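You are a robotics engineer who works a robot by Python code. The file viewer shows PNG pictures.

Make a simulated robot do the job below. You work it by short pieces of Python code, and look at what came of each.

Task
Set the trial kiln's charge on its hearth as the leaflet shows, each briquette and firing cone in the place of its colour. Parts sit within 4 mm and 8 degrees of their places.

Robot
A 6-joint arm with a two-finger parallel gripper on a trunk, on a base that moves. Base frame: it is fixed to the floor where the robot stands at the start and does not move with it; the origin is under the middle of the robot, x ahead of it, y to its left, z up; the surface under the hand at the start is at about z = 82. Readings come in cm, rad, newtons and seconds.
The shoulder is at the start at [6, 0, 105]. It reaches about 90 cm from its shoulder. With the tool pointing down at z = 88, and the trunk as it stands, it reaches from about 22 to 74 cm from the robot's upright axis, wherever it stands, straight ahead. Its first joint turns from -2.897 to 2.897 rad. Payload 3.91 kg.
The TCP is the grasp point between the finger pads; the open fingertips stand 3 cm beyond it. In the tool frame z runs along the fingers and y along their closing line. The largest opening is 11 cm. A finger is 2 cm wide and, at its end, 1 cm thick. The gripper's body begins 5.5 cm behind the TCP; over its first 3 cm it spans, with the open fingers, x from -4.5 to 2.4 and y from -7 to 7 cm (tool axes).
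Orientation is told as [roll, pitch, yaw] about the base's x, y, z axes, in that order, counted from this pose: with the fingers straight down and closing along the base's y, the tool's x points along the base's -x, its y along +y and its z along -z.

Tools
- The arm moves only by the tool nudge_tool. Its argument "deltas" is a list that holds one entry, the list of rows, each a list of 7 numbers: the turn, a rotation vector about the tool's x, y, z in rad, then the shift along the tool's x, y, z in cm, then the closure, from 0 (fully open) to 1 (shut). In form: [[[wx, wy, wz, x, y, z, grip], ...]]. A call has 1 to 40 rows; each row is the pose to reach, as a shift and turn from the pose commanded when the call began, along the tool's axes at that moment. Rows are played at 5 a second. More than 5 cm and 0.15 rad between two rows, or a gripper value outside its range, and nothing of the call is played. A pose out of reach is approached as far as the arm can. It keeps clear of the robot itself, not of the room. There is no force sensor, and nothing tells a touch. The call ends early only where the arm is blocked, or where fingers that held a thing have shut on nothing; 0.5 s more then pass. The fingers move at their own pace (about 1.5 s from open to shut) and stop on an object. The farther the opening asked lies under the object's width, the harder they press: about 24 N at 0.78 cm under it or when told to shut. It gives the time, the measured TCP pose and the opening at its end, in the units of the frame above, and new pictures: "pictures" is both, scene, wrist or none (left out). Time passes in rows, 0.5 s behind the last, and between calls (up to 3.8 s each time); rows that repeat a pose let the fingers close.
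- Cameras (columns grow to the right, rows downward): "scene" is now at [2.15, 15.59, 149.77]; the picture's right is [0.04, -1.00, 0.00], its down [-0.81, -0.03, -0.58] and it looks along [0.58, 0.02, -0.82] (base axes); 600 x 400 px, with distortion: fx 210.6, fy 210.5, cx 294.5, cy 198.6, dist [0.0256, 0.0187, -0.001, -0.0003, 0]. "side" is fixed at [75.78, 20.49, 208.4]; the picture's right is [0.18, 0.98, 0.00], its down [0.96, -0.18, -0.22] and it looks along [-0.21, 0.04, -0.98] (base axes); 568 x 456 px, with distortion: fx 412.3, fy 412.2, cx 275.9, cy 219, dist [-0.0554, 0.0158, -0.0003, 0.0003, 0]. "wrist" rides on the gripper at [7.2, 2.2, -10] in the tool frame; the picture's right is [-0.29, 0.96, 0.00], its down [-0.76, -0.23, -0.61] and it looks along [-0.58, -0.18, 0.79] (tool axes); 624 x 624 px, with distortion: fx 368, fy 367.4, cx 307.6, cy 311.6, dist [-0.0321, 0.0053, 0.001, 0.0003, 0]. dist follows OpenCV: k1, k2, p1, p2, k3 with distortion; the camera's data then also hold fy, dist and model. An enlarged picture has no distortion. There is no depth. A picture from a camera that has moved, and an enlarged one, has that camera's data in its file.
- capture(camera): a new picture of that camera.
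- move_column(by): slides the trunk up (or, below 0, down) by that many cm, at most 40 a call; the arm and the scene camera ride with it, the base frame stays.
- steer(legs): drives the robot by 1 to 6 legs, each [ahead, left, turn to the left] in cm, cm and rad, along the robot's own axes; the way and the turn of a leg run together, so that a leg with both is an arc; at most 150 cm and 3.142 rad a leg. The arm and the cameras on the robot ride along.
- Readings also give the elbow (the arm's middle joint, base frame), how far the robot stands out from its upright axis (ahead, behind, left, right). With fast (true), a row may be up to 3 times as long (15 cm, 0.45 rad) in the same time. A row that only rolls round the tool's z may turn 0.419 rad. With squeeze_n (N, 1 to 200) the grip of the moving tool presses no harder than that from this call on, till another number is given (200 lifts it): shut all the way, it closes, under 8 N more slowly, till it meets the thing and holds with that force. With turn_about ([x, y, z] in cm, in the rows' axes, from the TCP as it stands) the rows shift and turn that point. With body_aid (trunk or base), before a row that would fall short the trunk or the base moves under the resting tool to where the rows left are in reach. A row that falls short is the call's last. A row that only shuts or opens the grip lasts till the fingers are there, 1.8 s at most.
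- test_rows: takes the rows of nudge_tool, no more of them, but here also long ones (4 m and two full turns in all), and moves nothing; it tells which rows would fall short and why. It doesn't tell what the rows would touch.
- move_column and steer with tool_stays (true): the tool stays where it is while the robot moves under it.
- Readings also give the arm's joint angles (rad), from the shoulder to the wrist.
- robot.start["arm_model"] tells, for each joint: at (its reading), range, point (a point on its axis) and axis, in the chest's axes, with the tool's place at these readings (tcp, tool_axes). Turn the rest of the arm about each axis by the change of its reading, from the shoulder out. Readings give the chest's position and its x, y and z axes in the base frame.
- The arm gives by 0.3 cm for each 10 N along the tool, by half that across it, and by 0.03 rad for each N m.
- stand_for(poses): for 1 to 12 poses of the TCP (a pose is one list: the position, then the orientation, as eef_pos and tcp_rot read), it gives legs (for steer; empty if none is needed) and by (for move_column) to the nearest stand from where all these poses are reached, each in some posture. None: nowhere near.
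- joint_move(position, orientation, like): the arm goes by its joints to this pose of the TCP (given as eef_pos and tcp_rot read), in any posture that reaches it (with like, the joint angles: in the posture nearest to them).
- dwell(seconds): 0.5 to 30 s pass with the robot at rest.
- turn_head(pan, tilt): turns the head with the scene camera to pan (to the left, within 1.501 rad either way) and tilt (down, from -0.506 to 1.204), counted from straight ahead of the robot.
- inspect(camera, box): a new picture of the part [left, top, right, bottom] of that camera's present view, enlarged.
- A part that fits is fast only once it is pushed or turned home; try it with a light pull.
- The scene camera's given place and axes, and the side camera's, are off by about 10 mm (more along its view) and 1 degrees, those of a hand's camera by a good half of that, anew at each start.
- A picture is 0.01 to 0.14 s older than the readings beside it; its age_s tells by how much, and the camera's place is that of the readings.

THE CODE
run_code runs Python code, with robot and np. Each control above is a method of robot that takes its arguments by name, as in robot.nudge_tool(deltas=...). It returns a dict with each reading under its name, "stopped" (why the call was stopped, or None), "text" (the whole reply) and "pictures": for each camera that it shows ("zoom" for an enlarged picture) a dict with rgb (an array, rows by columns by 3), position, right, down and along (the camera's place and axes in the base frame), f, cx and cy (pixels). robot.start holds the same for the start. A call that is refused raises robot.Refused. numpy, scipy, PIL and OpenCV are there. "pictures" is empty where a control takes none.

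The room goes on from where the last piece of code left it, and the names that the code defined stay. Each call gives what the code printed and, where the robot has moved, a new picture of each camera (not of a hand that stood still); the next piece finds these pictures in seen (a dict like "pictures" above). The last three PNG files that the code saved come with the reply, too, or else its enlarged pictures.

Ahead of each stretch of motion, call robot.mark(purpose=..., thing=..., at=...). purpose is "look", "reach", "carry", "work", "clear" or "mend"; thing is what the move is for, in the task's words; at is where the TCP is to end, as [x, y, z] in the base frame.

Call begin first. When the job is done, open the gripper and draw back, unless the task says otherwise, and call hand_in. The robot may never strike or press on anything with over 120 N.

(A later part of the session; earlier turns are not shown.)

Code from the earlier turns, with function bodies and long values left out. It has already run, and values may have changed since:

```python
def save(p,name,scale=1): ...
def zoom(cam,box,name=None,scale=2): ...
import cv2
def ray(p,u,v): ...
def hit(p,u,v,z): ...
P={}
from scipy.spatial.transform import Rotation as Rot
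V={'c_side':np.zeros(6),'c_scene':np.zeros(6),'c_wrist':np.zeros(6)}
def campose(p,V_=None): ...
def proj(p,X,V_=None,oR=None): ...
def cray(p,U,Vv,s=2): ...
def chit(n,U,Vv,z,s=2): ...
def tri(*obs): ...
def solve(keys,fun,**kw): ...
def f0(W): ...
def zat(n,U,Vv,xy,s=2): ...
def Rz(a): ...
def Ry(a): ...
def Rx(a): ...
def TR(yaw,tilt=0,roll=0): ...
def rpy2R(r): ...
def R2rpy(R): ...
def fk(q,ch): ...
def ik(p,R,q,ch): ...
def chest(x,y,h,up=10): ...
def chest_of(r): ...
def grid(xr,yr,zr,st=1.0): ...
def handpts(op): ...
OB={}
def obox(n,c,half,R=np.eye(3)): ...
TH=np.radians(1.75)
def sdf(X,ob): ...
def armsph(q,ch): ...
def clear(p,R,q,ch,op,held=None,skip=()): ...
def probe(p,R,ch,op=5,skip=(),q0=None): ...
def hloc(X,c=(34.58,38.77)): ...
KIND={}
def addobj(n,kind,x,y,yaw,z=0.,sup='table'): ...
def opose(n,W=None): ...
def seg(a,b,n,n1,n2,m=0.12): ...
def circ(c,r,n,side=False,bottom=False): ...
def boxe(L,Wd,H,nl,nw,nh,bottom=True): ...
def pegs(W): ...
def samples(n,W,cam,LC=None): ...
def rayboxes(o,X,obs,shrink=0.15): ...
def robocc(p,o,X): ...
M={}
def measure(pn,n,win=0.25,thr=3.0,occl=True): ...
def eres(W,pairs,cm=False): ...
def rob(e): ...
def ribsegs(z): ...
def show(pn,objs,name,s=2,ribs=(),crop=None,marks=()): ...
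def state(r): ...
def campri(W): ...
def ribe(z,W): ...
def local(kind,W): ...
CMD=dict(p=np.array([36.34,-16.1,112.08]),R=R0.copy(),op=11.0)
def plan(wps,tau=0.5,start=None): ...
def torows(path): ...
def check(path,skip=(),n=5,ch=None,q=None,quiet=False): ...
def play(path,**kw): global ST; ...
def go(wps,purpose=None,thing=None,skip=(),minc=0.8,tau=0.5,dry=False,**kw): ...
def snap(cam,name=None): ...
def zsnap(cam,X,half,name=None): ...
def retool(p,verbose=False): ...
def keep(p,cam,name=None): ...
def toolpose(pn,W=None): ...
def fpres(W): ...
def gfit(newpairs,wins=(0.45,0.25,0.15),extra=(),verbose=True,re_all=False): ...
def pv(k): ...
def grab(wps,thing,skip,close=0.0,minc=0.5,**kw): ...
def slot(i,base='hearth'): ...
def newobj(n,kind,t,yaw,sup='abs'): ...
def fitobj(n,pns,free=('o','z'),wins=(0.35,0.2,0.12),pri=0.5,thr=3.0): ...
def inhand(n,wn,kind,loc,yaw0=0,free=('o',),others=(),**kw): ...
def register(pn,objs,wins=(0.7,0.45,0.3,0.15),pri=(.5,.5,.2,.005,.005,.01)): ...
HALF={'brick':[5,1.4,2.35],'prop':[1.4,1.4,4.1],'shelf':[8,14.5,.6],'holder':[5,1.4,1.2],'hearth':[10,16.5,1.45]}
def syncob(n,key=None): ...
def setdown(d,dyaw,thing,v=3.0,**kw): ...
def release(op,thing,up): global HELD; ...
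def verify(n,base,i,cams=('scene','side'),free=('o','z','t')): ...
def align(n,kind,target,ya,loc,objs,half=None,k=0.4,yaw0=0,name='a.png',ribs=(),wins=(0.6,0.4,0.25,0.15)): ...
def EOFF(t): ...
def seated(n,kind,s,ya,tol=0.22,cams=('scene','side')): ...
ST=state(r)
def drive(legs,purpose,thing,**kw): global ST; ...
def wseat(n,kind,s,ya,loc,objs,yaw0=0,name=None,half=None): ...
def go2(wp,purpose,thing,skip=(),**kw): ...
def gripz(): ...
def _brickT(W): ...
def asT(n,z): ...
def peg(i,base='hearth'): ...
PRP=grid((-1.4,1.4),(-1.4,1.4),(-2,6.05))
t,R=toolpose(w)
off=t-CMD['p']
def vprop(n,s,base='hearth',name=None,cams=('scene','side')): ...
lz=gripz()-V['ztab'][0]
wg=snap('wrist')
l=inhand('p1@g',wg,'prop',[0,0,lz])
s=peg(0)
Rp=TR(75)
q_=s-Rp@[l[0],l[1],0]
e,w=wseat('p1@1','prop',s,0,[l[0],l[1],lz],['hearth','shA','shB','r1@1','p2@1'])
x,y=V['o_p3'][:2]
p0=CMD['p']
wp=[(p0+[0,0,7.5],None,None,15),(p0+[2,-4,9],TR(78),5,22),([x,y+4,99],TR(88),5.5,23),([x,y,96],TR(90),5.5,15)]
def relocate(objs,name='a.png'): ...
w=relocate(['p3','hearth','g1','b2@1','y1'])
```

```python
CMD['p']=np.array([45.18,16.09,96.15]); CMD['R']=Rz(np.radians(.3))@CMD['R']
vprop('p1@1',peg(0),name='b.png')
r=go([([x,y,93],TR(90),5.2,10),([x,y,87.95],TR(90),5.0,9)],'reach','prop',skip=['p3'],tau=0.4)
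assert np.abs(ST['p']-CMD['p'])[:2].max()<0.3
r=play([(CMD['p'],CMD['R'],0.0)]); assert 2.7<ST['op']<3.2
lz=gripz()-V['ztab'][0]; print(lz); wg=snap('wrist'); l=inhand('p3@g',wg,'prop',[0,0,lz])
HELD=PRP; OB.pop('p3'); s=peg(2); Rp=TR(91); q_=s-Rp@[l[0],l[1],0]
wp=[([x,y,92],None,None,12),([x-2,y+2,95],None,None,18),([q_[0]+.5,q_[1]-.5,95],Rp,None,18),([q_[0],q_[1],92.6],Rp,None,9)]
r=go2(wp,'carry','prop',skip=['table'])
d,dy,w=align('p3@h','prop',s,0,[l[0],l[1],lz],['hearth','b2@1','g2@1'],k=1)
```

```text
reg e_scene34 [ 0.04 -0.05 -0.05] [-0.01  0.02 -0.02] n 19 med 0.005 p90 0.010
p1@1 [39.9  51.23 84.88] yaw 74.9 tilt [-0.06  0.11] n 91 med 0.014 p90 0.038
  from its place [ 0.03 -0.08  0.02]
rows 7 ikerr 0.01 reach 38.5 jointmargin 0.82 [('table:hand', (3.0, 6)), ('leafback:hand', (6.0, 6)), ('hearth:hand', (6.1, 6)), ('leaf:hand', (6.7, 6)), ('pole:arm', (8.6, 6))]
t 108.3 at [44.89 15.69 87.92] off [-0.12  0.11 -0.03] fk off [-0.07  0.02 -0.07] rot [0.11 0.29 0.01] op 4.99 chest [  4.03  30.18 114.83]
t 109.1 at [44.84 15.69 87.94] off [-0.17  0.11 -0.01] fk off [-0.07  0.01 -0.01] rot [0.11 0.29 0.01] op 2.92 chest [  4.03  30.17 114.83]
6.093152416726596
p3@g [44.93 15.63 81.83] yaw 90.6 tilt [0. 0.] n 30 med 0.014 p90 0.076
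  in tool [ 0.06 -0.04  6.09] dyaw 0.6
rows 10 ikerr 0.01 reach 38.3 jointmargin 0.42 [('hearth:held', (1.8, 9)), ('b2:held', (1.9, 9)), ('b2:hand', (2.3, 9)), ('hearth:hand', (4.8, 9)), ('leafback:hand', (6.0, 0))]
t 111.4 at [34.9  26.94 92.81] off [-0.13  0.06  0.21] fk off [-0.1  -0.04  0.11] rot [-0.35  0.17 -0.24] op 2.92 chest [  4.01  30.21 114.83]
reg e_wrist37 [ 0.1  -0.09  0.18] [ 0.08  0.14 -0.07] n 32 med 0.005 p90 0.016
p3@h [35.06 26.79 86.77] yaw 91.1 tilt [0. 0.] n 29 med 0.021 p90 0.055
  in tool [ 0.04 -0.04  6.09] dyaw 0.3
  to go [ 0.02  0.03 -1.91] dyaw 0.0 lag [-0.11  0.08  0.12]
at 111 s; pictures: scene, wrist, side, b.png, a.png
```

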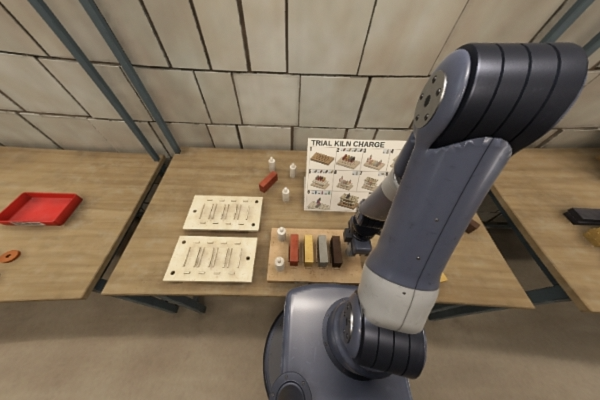

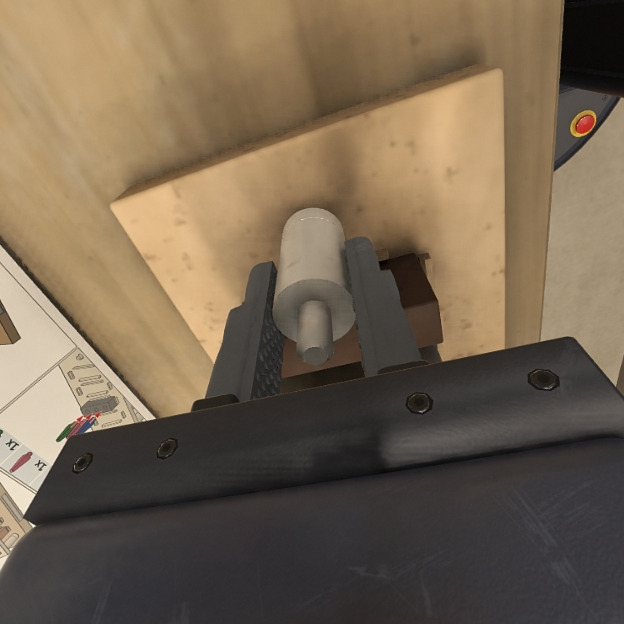

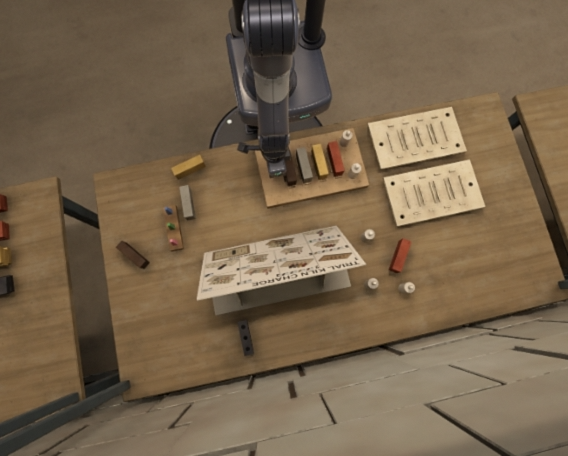

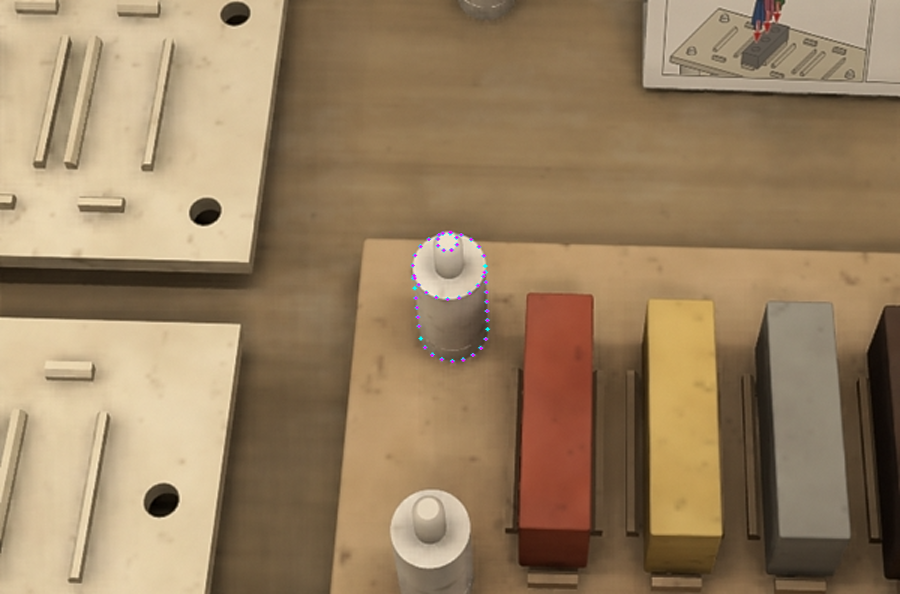

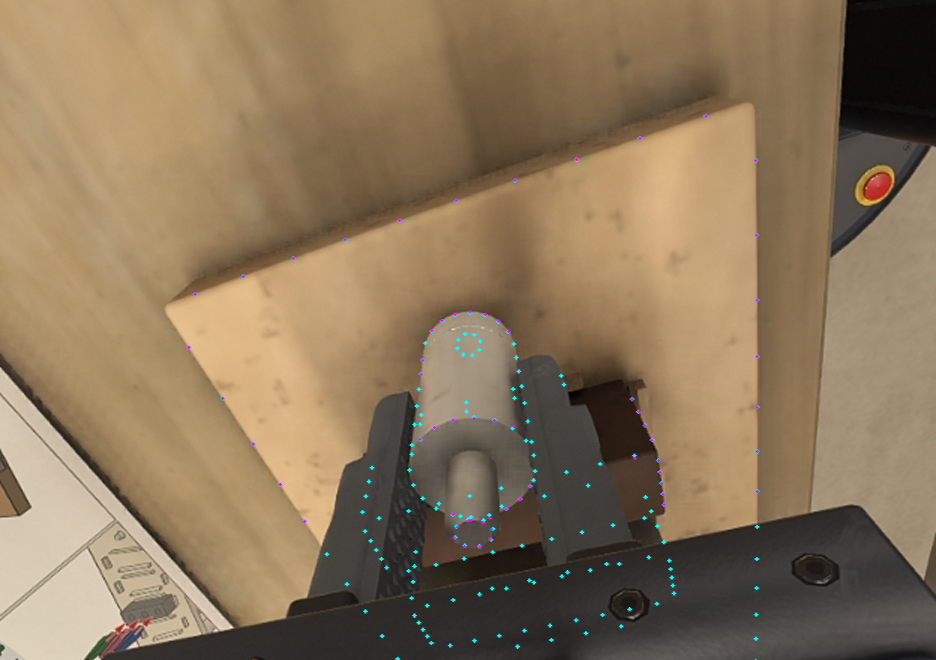

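```python
r=setdown([0.02,0.02,-1.85],0,'prop',v=2.5)
e,w=wseat('p3@1','prop',s,0,[l[0],l[1],lz],['hearth','b2@1']); assert np.abs(e[:2]).max()<0.2 and abs(e[2])<0.3
release(4.6,'prop',8); V['z_p3@1'][0]=84.87; V['o_p3@1'][2]=np.radians(91); syncob('p3@1')
x,y,a=V['o_shA']; a=np.degrees(a)+90; p0=CMD['p']
wp=[(p0+[0,0,7.2],None,None,15),(p0+[0,4,8.5],TR(a),6,22),([x+1,y-10,98],TR(a),8.6,23),([x,y,93],TR(a),8.6,20),([x,y,89.8],TR(a),8.6,10)]
r=go2(wp,'reach','shelf',minc=0.5)
w=snap('wrist'); register(w,['shA','shB'],wins=(.5,.3,.15)); t,R=toolpose(w); off=t-CMD['p']; print(off,np.degrees(R2rpy(R))); show(w,['shA','shB'],'a.png',crop=(0,0,624,440),ribs=['shA'])
pns=vprop('p3@1',peg(2),name='b.png')
s_=zsnap('scene',CMD['p']-[0,0,3],9); show(s_,[],'c.png',marks=[np.array([[i,j*ST['op']/2,3] for i in (1,-1) for j in (1,-1)])@R.T+t])
```

```text
t 112.7 at [34.93 27.03 90.99] off [-0.12  0.13  0.24] fk off [-0.11 -0.02  0.17] rot [-0.35  0.17 -0.24] op 2.92 chest [  3.98  30.2  114.84]
reg e_wrist38 [ 0.07 -0.08  0.07] [ 0.05  0.09 -0.06] n 27 med 0.004 p90 0.018
p3@1 [35.05 26.88 84.9 ] yaw 91.3 tilt [0. 0.] n 29 med 0.023 p90 0.067
  in tool [ 0.04 -0.03  6.09] dyaw 0.5
  to go [ 0.03 -0.06 -0.03] dyaw 0.0 lag [-0.11  0.18  0.26]
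t 113.7 at [35.01 27.08 90.79] off [-0.04  0.18  0.04] fk off [-0.06  0.05  0.  ] rot [-0.29  0.17  0.27] op 4.64 chest [  4.    30.21 114.82]
rows 17 ikerr 0.01 reach 49.6 jointmargin 0.42 [('p3:hand', (0.9, 1)), ('shA:hand', (1.9, 16)), ('b2:hand', (2.3, 0)), ('p2:hand', (2.4, 8)), ('p1:hand', (2.4, 8))]
t 118.1 at [31.   74.8  89.79] off [-0.21  0.01 -0.01] fk off [-0.22 -0.06 -0.02] rot [-0.06 -0.06  0.04] op 8.66 chest [  3.9   30.41 114.9 ]
reg e_wrist40 [-0.11 -0.22  0.04] [-0.02  0.04  0.02] n 51 med 0.006 p90 0.011
[-0.24 -0.15 -0.02] [-0.03  0.06 91.73]
reg e_scene40 [-0.02 -0.02 -0.  ] [-0.01  0.   -0.06] n 6 med 0.004 p90 0.019
p3@1 [35.08 26.87 84.9 ] yaw 90.8 tilt [ 0.1  -0.09] n 55 med 0.016 p90 0.049
  from its place [0.01 0.05 0.03]
at 118 s; pictures: scene, wrist, side, a.png, b.png, c.png
```

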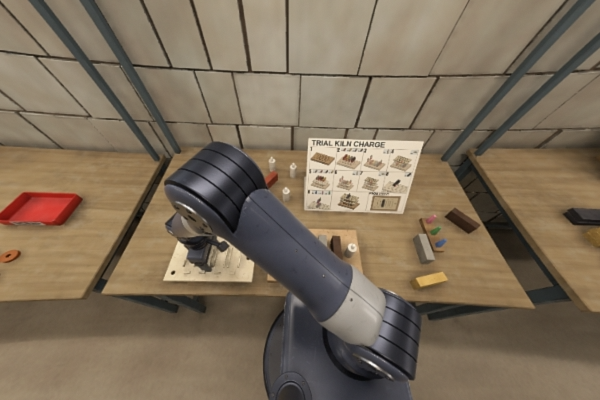

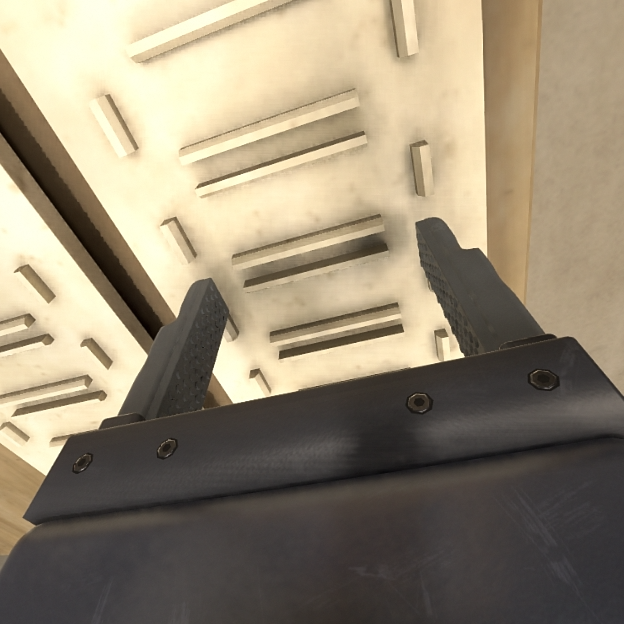

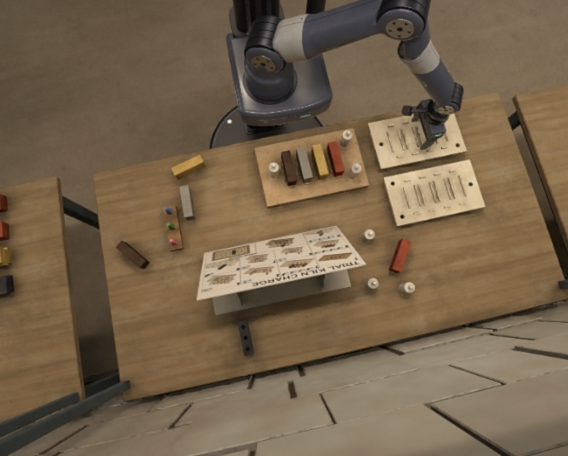

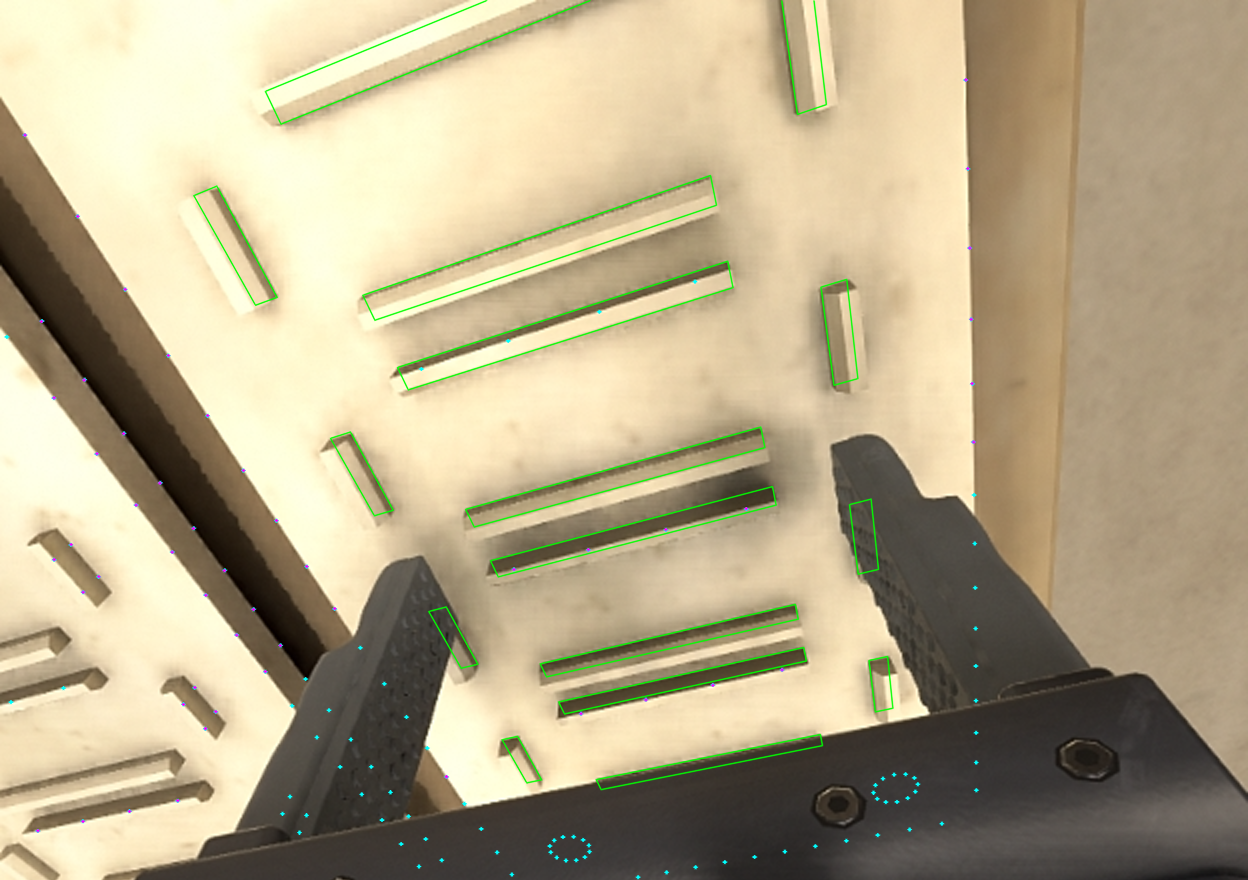

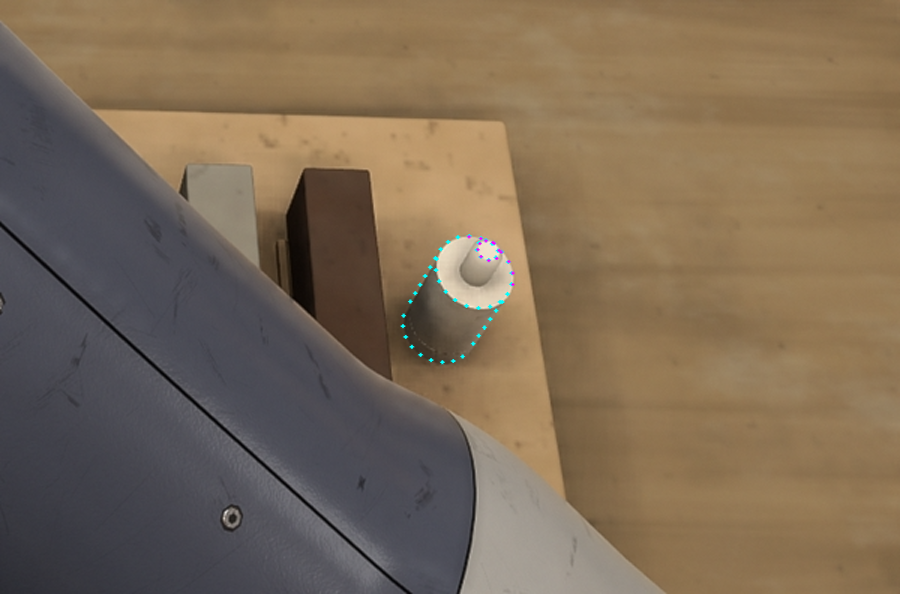

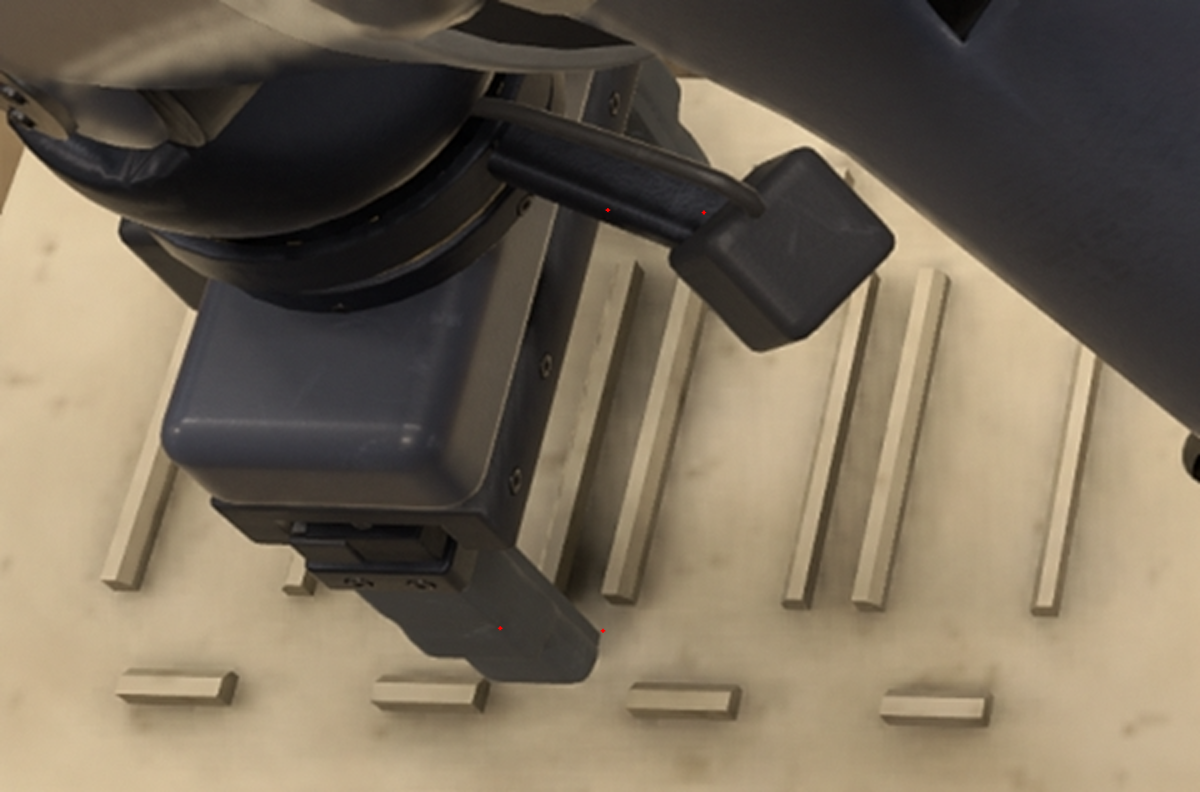

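```python
x+=0.22; y+=0.15
r=grab([([x,y,88.6],TR(a),8.3,4),([x,y,87.83],TR(a),8.3,3)],'shelf',['shA']); assert 6.6<ST['op']<7.3
wg=snap('wrist'); lz=gripz()-opose('shA')[0][2]; print(lz); l=inhand('shA@g',wg,'shelf',[0,0,lz],yaw0=-90)
SHF=grid((-14.5,14.5),(-8,8),(3.05,4.2),1.2); HELD=SHF; OB.pop('shA')
r=go([([x,y,90],None,None,4)],'carry','shelf',skip=['table'],tau=0.4)
w=snap('wrist'); s_=zsnap('scene',CMD['p']-[0,0,3],19); t_=zsnap('side',CMD['p']-[0,0,3],19); register(w,['shB'],wins=(.4,.2,.15),pri=(.1,.1,.1,.002,.002,.002))
inhand('shA@h',w,'shelf',[l[0],l[1],lz],yaw0=-90,free=('o','z','t')); fitobj('shA@h',[s_,t_],('o','z','t'))
show(w,['shA@h'],'a.png',crop=(0,0,624,440),s=1.5,ribs=['shA@h']); show(s_,['shA@h'],'b.png',s=1.5)
```

```text
rows 5 ikerr 0.00 reach 49.9 jointmargin 1.02 [('table:hand', (2.8, 4)), ('shB:hand', (5.4, 4)), ('pole:arm', (6.2, 1)), ('p2:hand', (12.3, 4)), ('p1:hand', (14.2, 4))]
t 120.3 at [31.17 75.13 87.98] off [-0.26  0.19  0.15] fk off [-0.25  0.05  0.18] rot [-0.17 -0.12 -0.01] op 6.98 chest [  3.87  30.38 114.9 ]
4.293451004364897
shA@g [31.27 74.92 83.63] yaw 1.1 tilt [0. 0.] n 24 med 0.024 p90 0.071
  in tool [ 0.1  -0.03  4.29] dyaw -0.5
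rows 5 ikerr 0.00 reach 49.9 jointmargin 1.02 [('shB:held', (2.7, 0)), ('hearth:held', (5.0, 0)), ('shB:hand', (6.1, 0)), ('pole:arm', (6.2, 0)), ('p2:held', (7.6, 4))]
t 121.9 at [31.35 75.14 90.08] off [-0.08  0.2   0.08] fk off [-0.14  0.12  0.12] rot [-0.23 -0.12 -0.01] op 6.98 chest [  3.93  30.46 114.89]
reg e_wrist42 [ 0.   -0.14  0.08] [-0.04 -0.04 -0.07] n 32 med 0.012 p90 0.016
shA@h [31.44 74.89 85.72] yaw 1.6 tilt [-0.    0.01] n 25 med 0.001 p90 0.008
  in tool [ 0.03 -0.02  4.38] dyaw 0.0
shA@h [31.4  74.91 85.64] yaw 1.6 tilt [0.18 0.62] n 60 med 0.017 p90 0.047
at 122 s; pictures: scene, wrist, side, a.png, b.png
```

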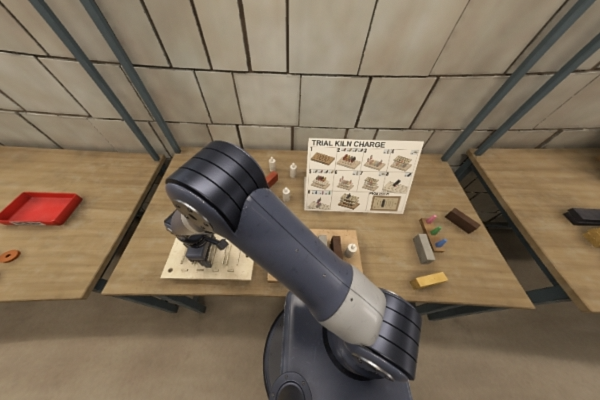

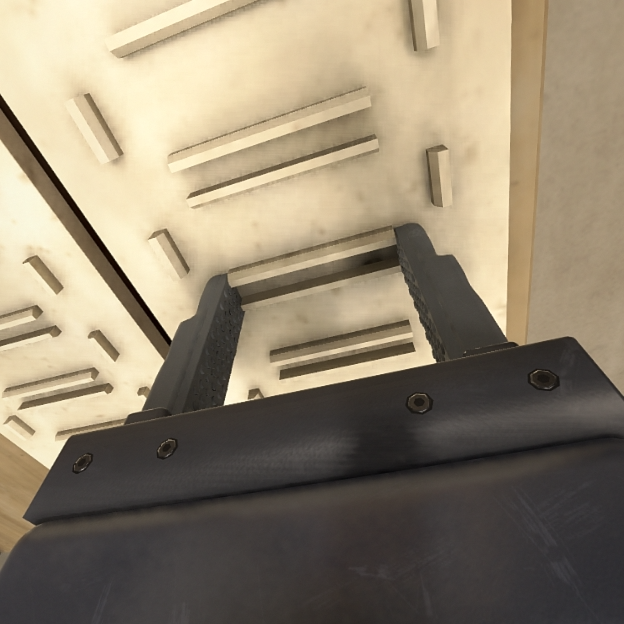

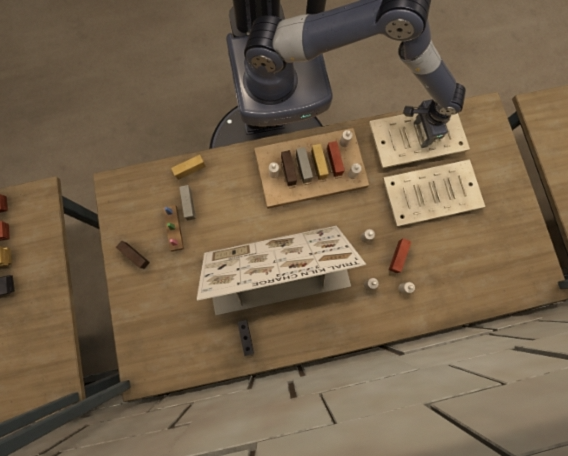

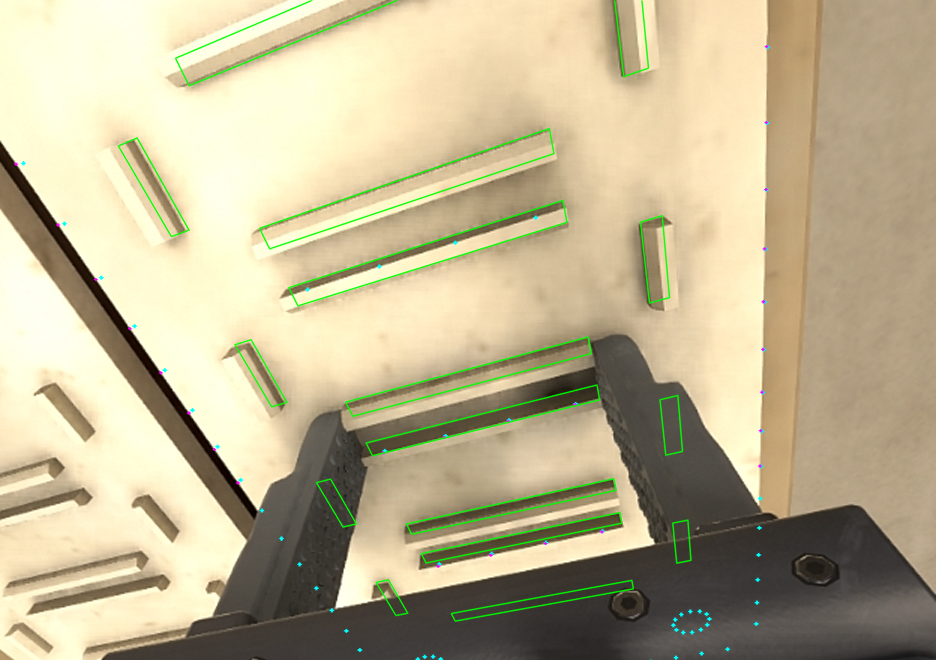

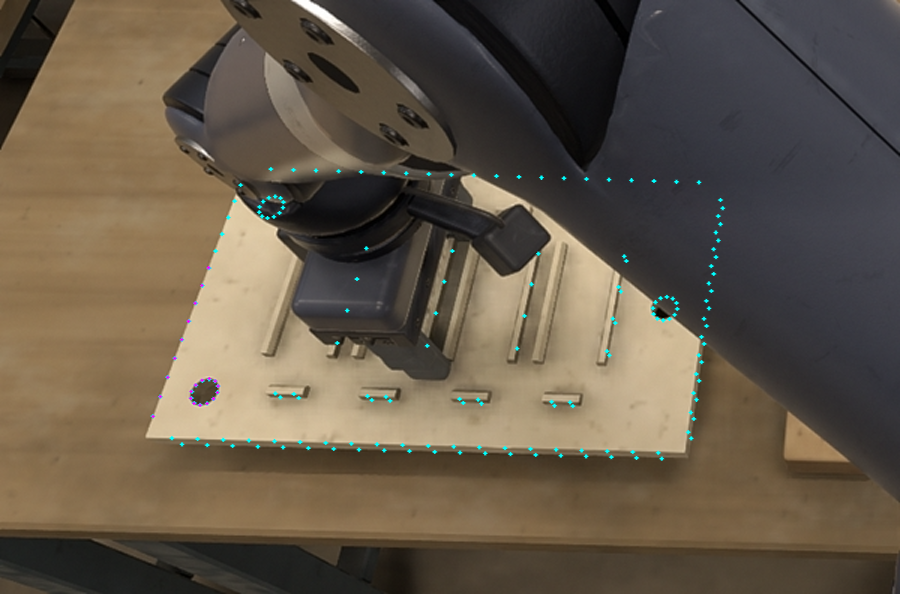

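```python
def slip(a,b,box=(150,60,460,300)):
    A,B=[cv2.cvtColor(P[n]['rgb'][box[1]:box[3],box[0]:box[2]].astype(np.uint8),cv2.COLOR_RGB2GRAY).astype(np.float32) for n in (a,b)]
    Wm=np.eye(2,3,dtype=np.float32); cc,Wm=cv2.findTransformECC(A,B,Wm,cv2.MOTION_AFFINE); print('slip',round(cc,3),np.array2string(Wm.ravel(),precision=3))
slip(wg,w); wl=w
X0,Y0=V['o_hearth'][:2]+[.03,0]; ya=np.degrees(V['o_hearth'][2])
wp=[([x+1,y,97],None,None,9),([x+2.5,y-3,99.3],None,None,12),([X0+.08,Y0+2,99.2],TR(ya+90),None,14),([X0+.08,Y0,98.1],TR(ya+90),None,5)]
r=go(wp,'carry','shelf',skip=['table'],tau=0.7,minc=0.6)
w=snap('wrist'); slip(wl,w)
def shelfview(n,lz,yaw0,statics,l=(0,0)):
    w=snap('wrist'); c=CMD['p']-[0,0,3]; s_=zsnap('scene',c+[0,6,0],15); s2=zsnap('scene',[45,65,85],30); t_=zsnap('side',c,18)
    t,R=toolpose(w); newobj(n,'shelf',t+R@[l[0],l[1],lz],np.degrees(R2rpy(R)[2])+yaw0)
    for pn in (s_,s2,t_): tt,RR=opose(n); P[pn]['OB'][n.split('@')[0]]=(tt+[0,0,.6],np.array([8.2,14.7,.6]),RR)
    register([s_,s2],statics,wins=(.3,.15),pri=(.15,.15,.1,.002,.002,.002))
    fitobj(n,[s_,t_],('o','z','t'),wins=(.3,.2,.12,.1)); print('in tool',R.T@(opose(n)[0]-t)); show(s_,[n],'a.png'); show(t_,[n],'b.png'); return s_,t_
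s_,t_=shelfview('shA@h',4.3,-90,['hearth','shB','p4','r2','p5','p6'])
t,R=opose('shA@h')
for (px,py),n in zip(pegs(V),['p1@1','p2@1','p3@1']): print(n,opose(n)[0]+[0,0,8.24]-(t+R@[px,py,0]))
```

```text
slip 0.999 [ 1.    -0.     0.082 -0.     1.    -0.023]
rows 22 ikerr 0.01 reach 49.6 jointmargin 0.46 [('p1:held', (0.8, 21)), ('p3:held', (0.8, 21)), ('p2:held', (0.9, 21)), ('shB:held', (3.0, 0)), ('p1:hand', (3.1, 14))]
t 126.6 at [34.84 39.06 98.17] off [-0.    0.08  0.07] fk off [-0.16  0.08 -0.01] rot [-0.11 -0.    0.1 ] op 6.98 chest [  3.86  30.43 114.82]
slip 0.936 [ 1.001  0.009 -2.087 -0.     0.997  0.536]
reg e_scene43 [0.1  0.02 0.04] [-0.06  0.09 -0.02] n 395 med 0.016 p90 0.065
shA@h [34.94 38.93 93.79] yaw 1.7 tilt [0.02 0.14] n 97 med 0.018 p90 0.035
in tool [ 0.12 -0.1   4.33]
p1@1 [-0.17 -0.03 -0.66]
p2@1 [-0.14  0.1  -0.73]
p3@1 [-0.21  0.1  -0.65]
at 127 s; pictures: scene, wrist, side, a.png, b.png
```

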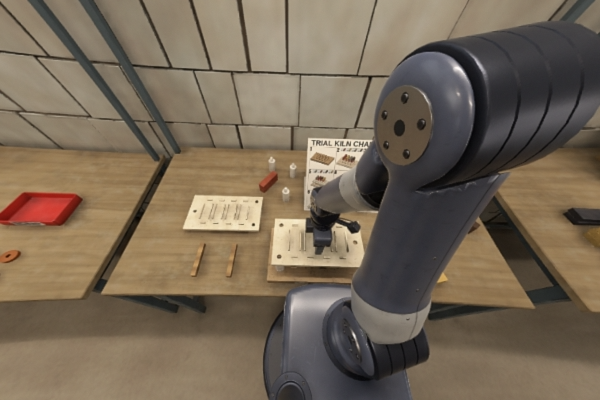

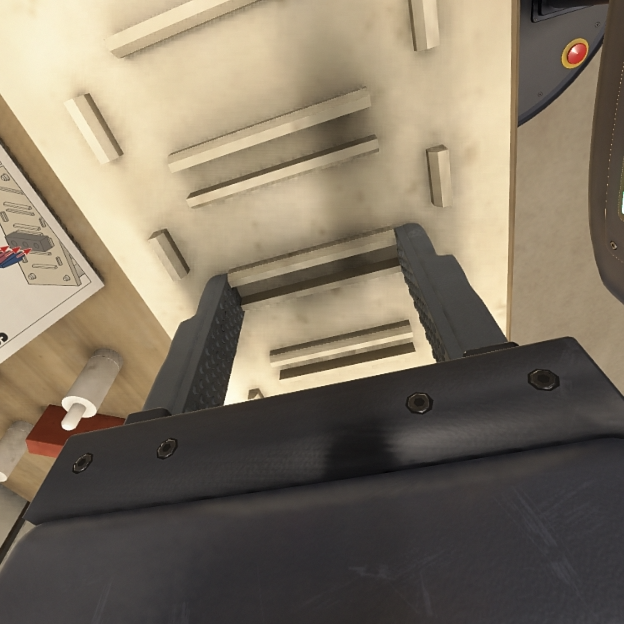

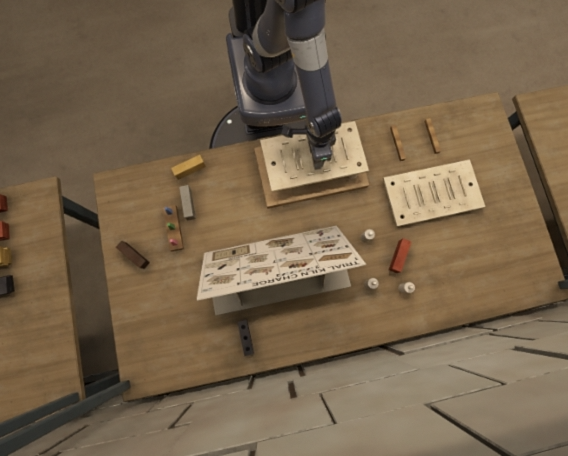

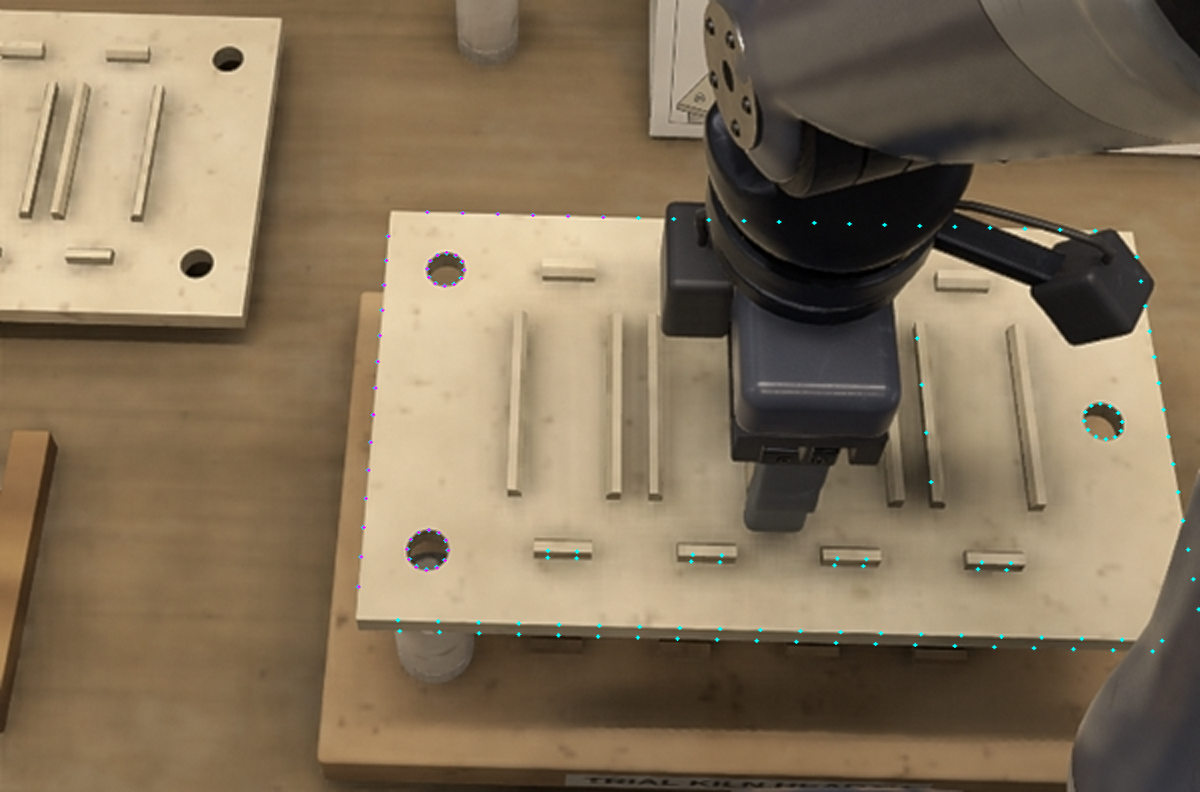

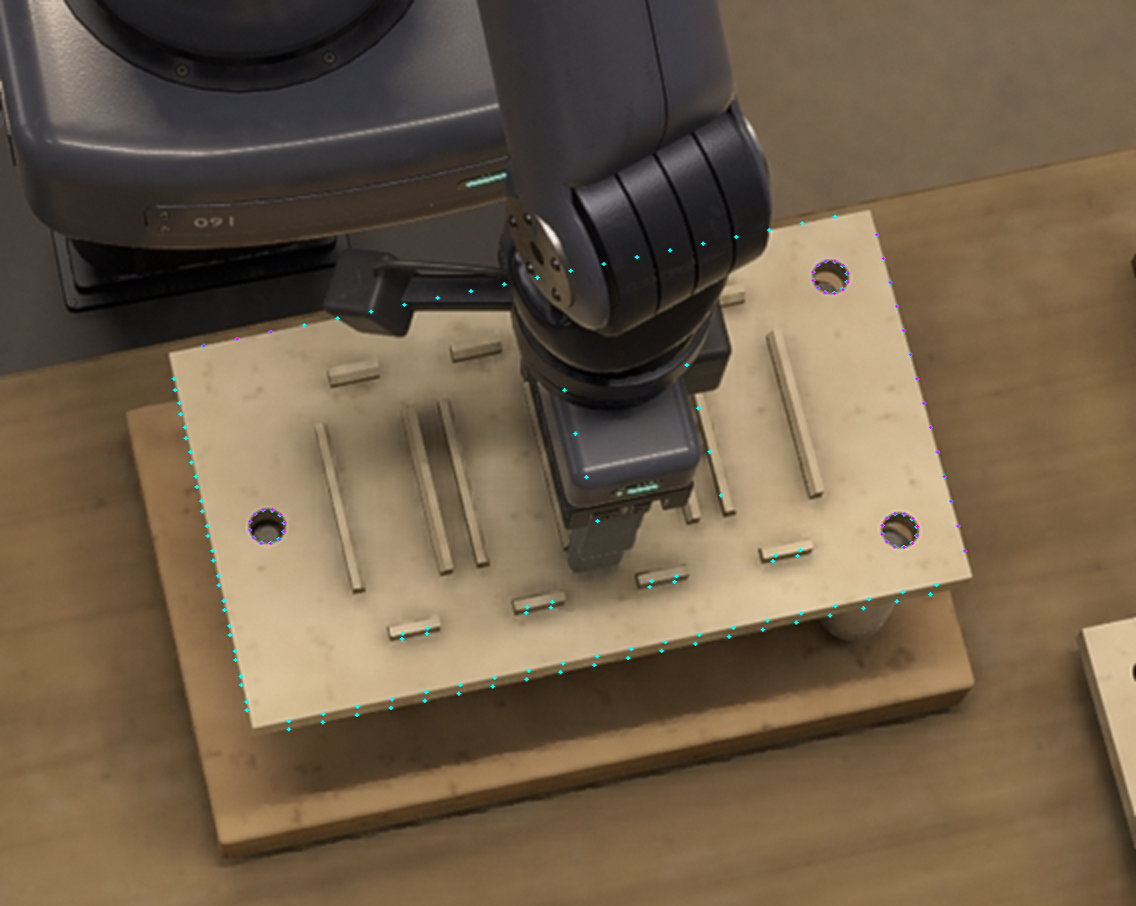

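```python
p0=CMD['p'].copy()
robot.mark(purpose='carry',thing='shelf',at=[34.7,39.0,95.3])
r=play(plan([(p0+[-.15,.06,-.35],None,None,2),(p0+[-.15,.06,-1.6],None,None,2)],0.3))
assert abs(ST['p'][2]-CMD['p'][2])<0.35
r=play(plan([(p0+[-.15,.06,-2.85],None,None,2)],0.3))
s_,t_=shelfview('shA@1',4.3,-90,['hearth','shB','p4','r2','p5','p6']); print(opose('shA@1')[0]-opose('hearth')[0])
```

```text
t 128.1 at [34.64 39.16 96.63] off [-0.05  0.12  0.13] fk off [-0.07  0.18  0.07] rot [-0.11 -0.   -0.07] op 6.98 chest [  3.87  30.44 114.82]
t 129.6 at [34.73 39.11 95.47] off [0.04 0.07 0.22] fk off [-0.18  0.07  0.1 ] rot [-0.11 -0.   -0.07] op 6.98 chest [  3.86  30.44 114.82]
reg e_scene45 [ 0.08 -0.01  0.03] [-0.05  0.08 -0.03] n 352 med 0.014 p90 0.058
shA@1 [34.74 38.85 91.05] yaw 1.7 tilt [0.55 0.25] n 37 med 0.004 p90 0.012
in tool [ 0.26 -0.02  4.29]
[ 0.01 -0.14  9.16]
at 130 s; pictures: scene, wrist, side, a.png, b.png
```

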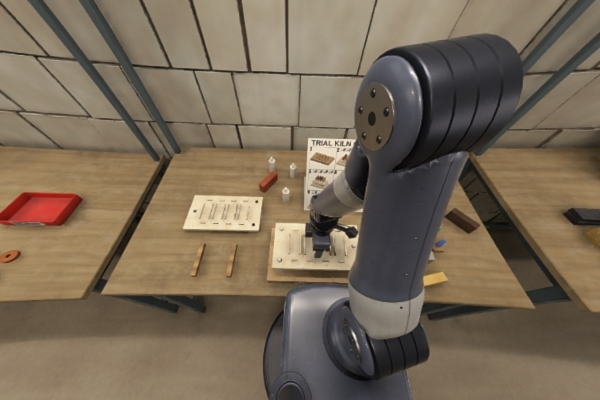

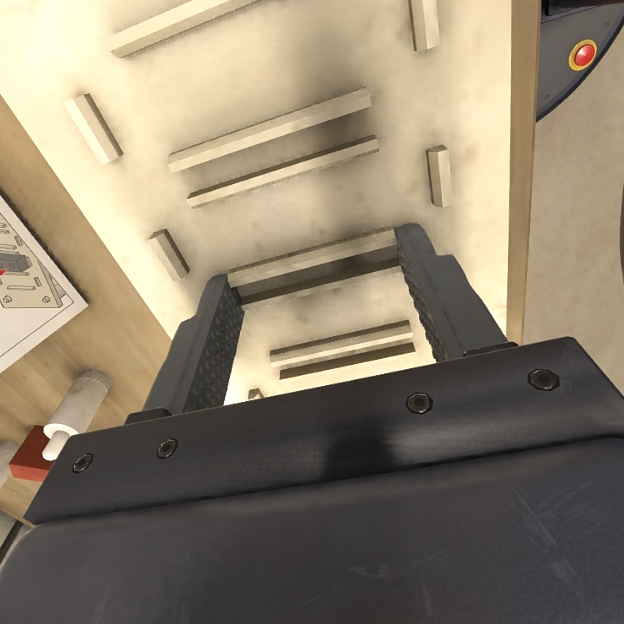

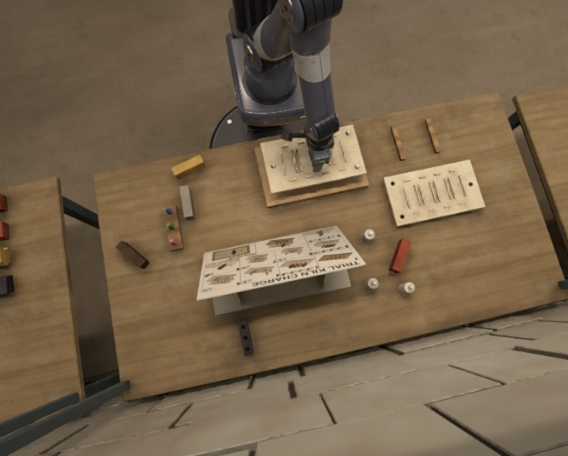

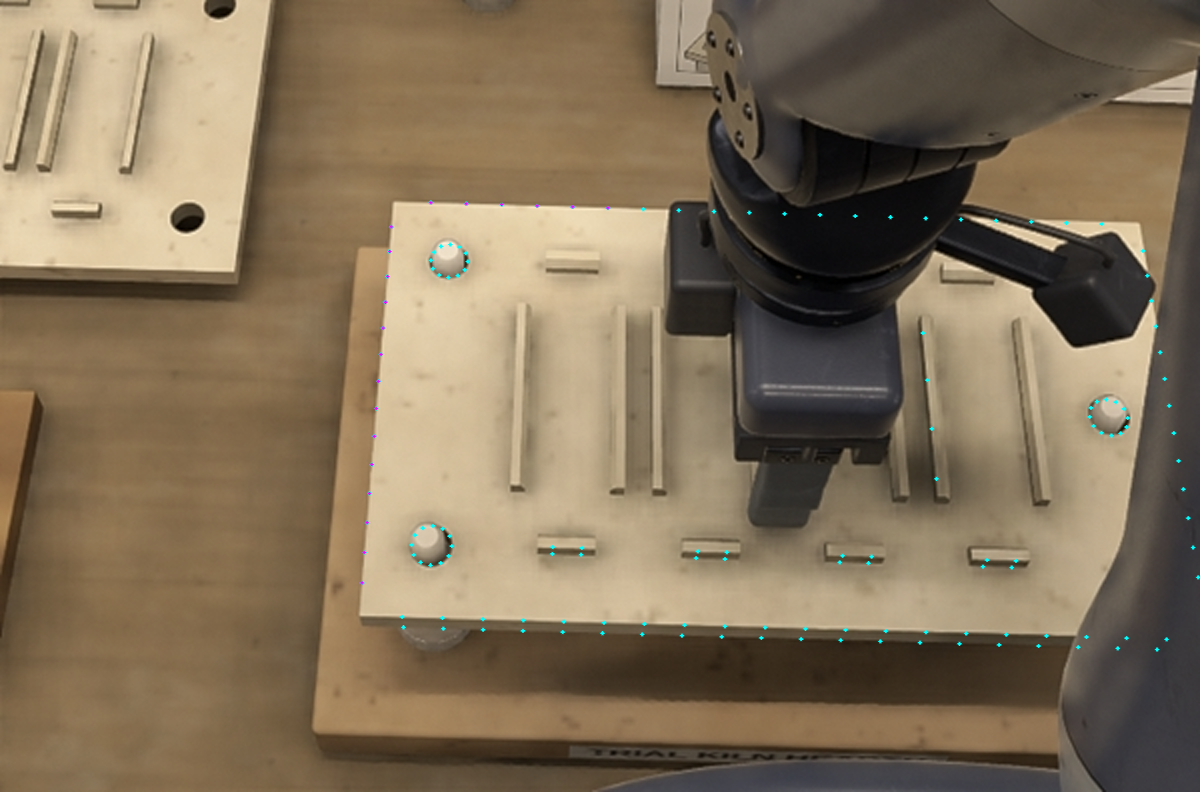

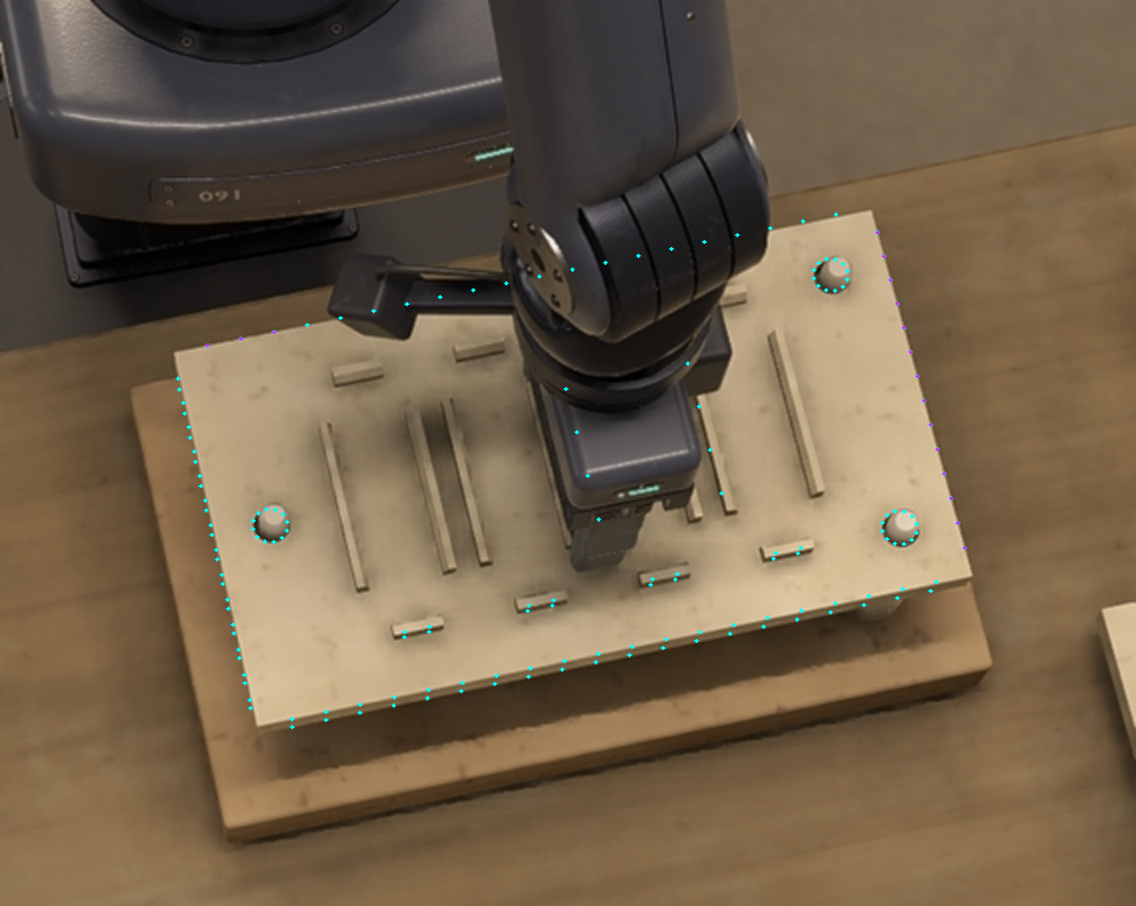

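```python
release(8.2,'shelf',4); KIND['shA@1']='shelfo'; HALF['shelfo']=HALF['shelf']; V['t_shA@1'][:]=0
for k in [k for k in M if k[1]=='shA@1']: M.pop(k)
syncob('shA@1'); obox('bat',[31,74.8,82.8],[5.5,7,.9],Rz(TH))
x,y,a=V['o_g1']; a=np.degrees(a); p0=CMD['p']
wp=[(p0+[0,0,3],None,None,10),(p0+[1,-4,4.5],TR(82),7,20),([x,y+2,99],TR(a+12),4.8,23),([x,y,95],TR(a),4.6,15),([x,y,92],TR(a),4.6,12)]
r=go2(wp,'reach','grey briquette',skip=['shA'],minc=0.5)
w=snap('wrist'); register(w,['g1','y1','b1','hearth'],wins=(.5,.3,.15)); t,R=toolpose(w); off=t-CMD['p']; print(off); show(w,['g1','y1','b1','hearth'],'a.png',crop=(0,0,624,440),s=1.5); wcone=w
def vshelf(n,statics,name='b.png'):
    c=opose(n)[0]; s_=zsnap('scene',c,17); s2=zsnap('scene',[45,65,85],30); t_=zsnap('side',c,19)
    register([s_,s2],statics,wins=(.3,.15),pri=(.15,.15,.1,.002,.002,.002)); fitobj(n,[s_,t_],('o','z','t'),wins=(.3,.2,.12,.1)); print('  from hearth',opose(n)[0]-opose('hearth')[0]); syncob(n); show(s_,[n,'hearth'],name,s=1.5); return s_,t_
pns=vshelf('shA@1',['hearth','shB','p4','r2','p5','p6'])
```

```text
t 130.3 at [34.68 39.08 95.47] off [-0.01  0.04  0.22] fk off [-0.21  0.06  0.07] rot [-0.11 -0.   -0.07] op 8.17 chest [  3.83  30.43 114.83]
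rows 16 ikerr 0.01 reach 43.4 jointmargin 0.45 [('cB:hand', (2.0, 15)), ('g1:hand', (2.6, 15)), ('p3:hand', (3.4, 5)), ('y2:hand', (3.5, 0)), ('g2:hand', (3.5, 0))]
t 134.6 at [39.27 -1.27 92.1 ] off [0.03 0.05 0.1 ] fk off [-0.03  0.01  0.06] rot [-0.12  0.34 -0.03] op 4.59 chest [  3.93  30.21 114.82]
reg e_wrist47 [0.03 0.04 0.14] [-0.06  0.    0.05] n 49 med 0.010 p90 0.025
[0.05 0.07 0.17]
reg e_scene47 [ 0.05 -0.03  0.01] [-0.03  0.05 -0.02] n 363 med 0.014 p90 0.062
shA@1 [34.76 38.93 91.03] yaw 1.6 tilt [0.05 0.24] n 82 med 0.008 p90 0.020
  from hearth [ 0.03 -0.05  9.14]
at 135 s; pictures: scene, wrist, side, a.png, b.png
```

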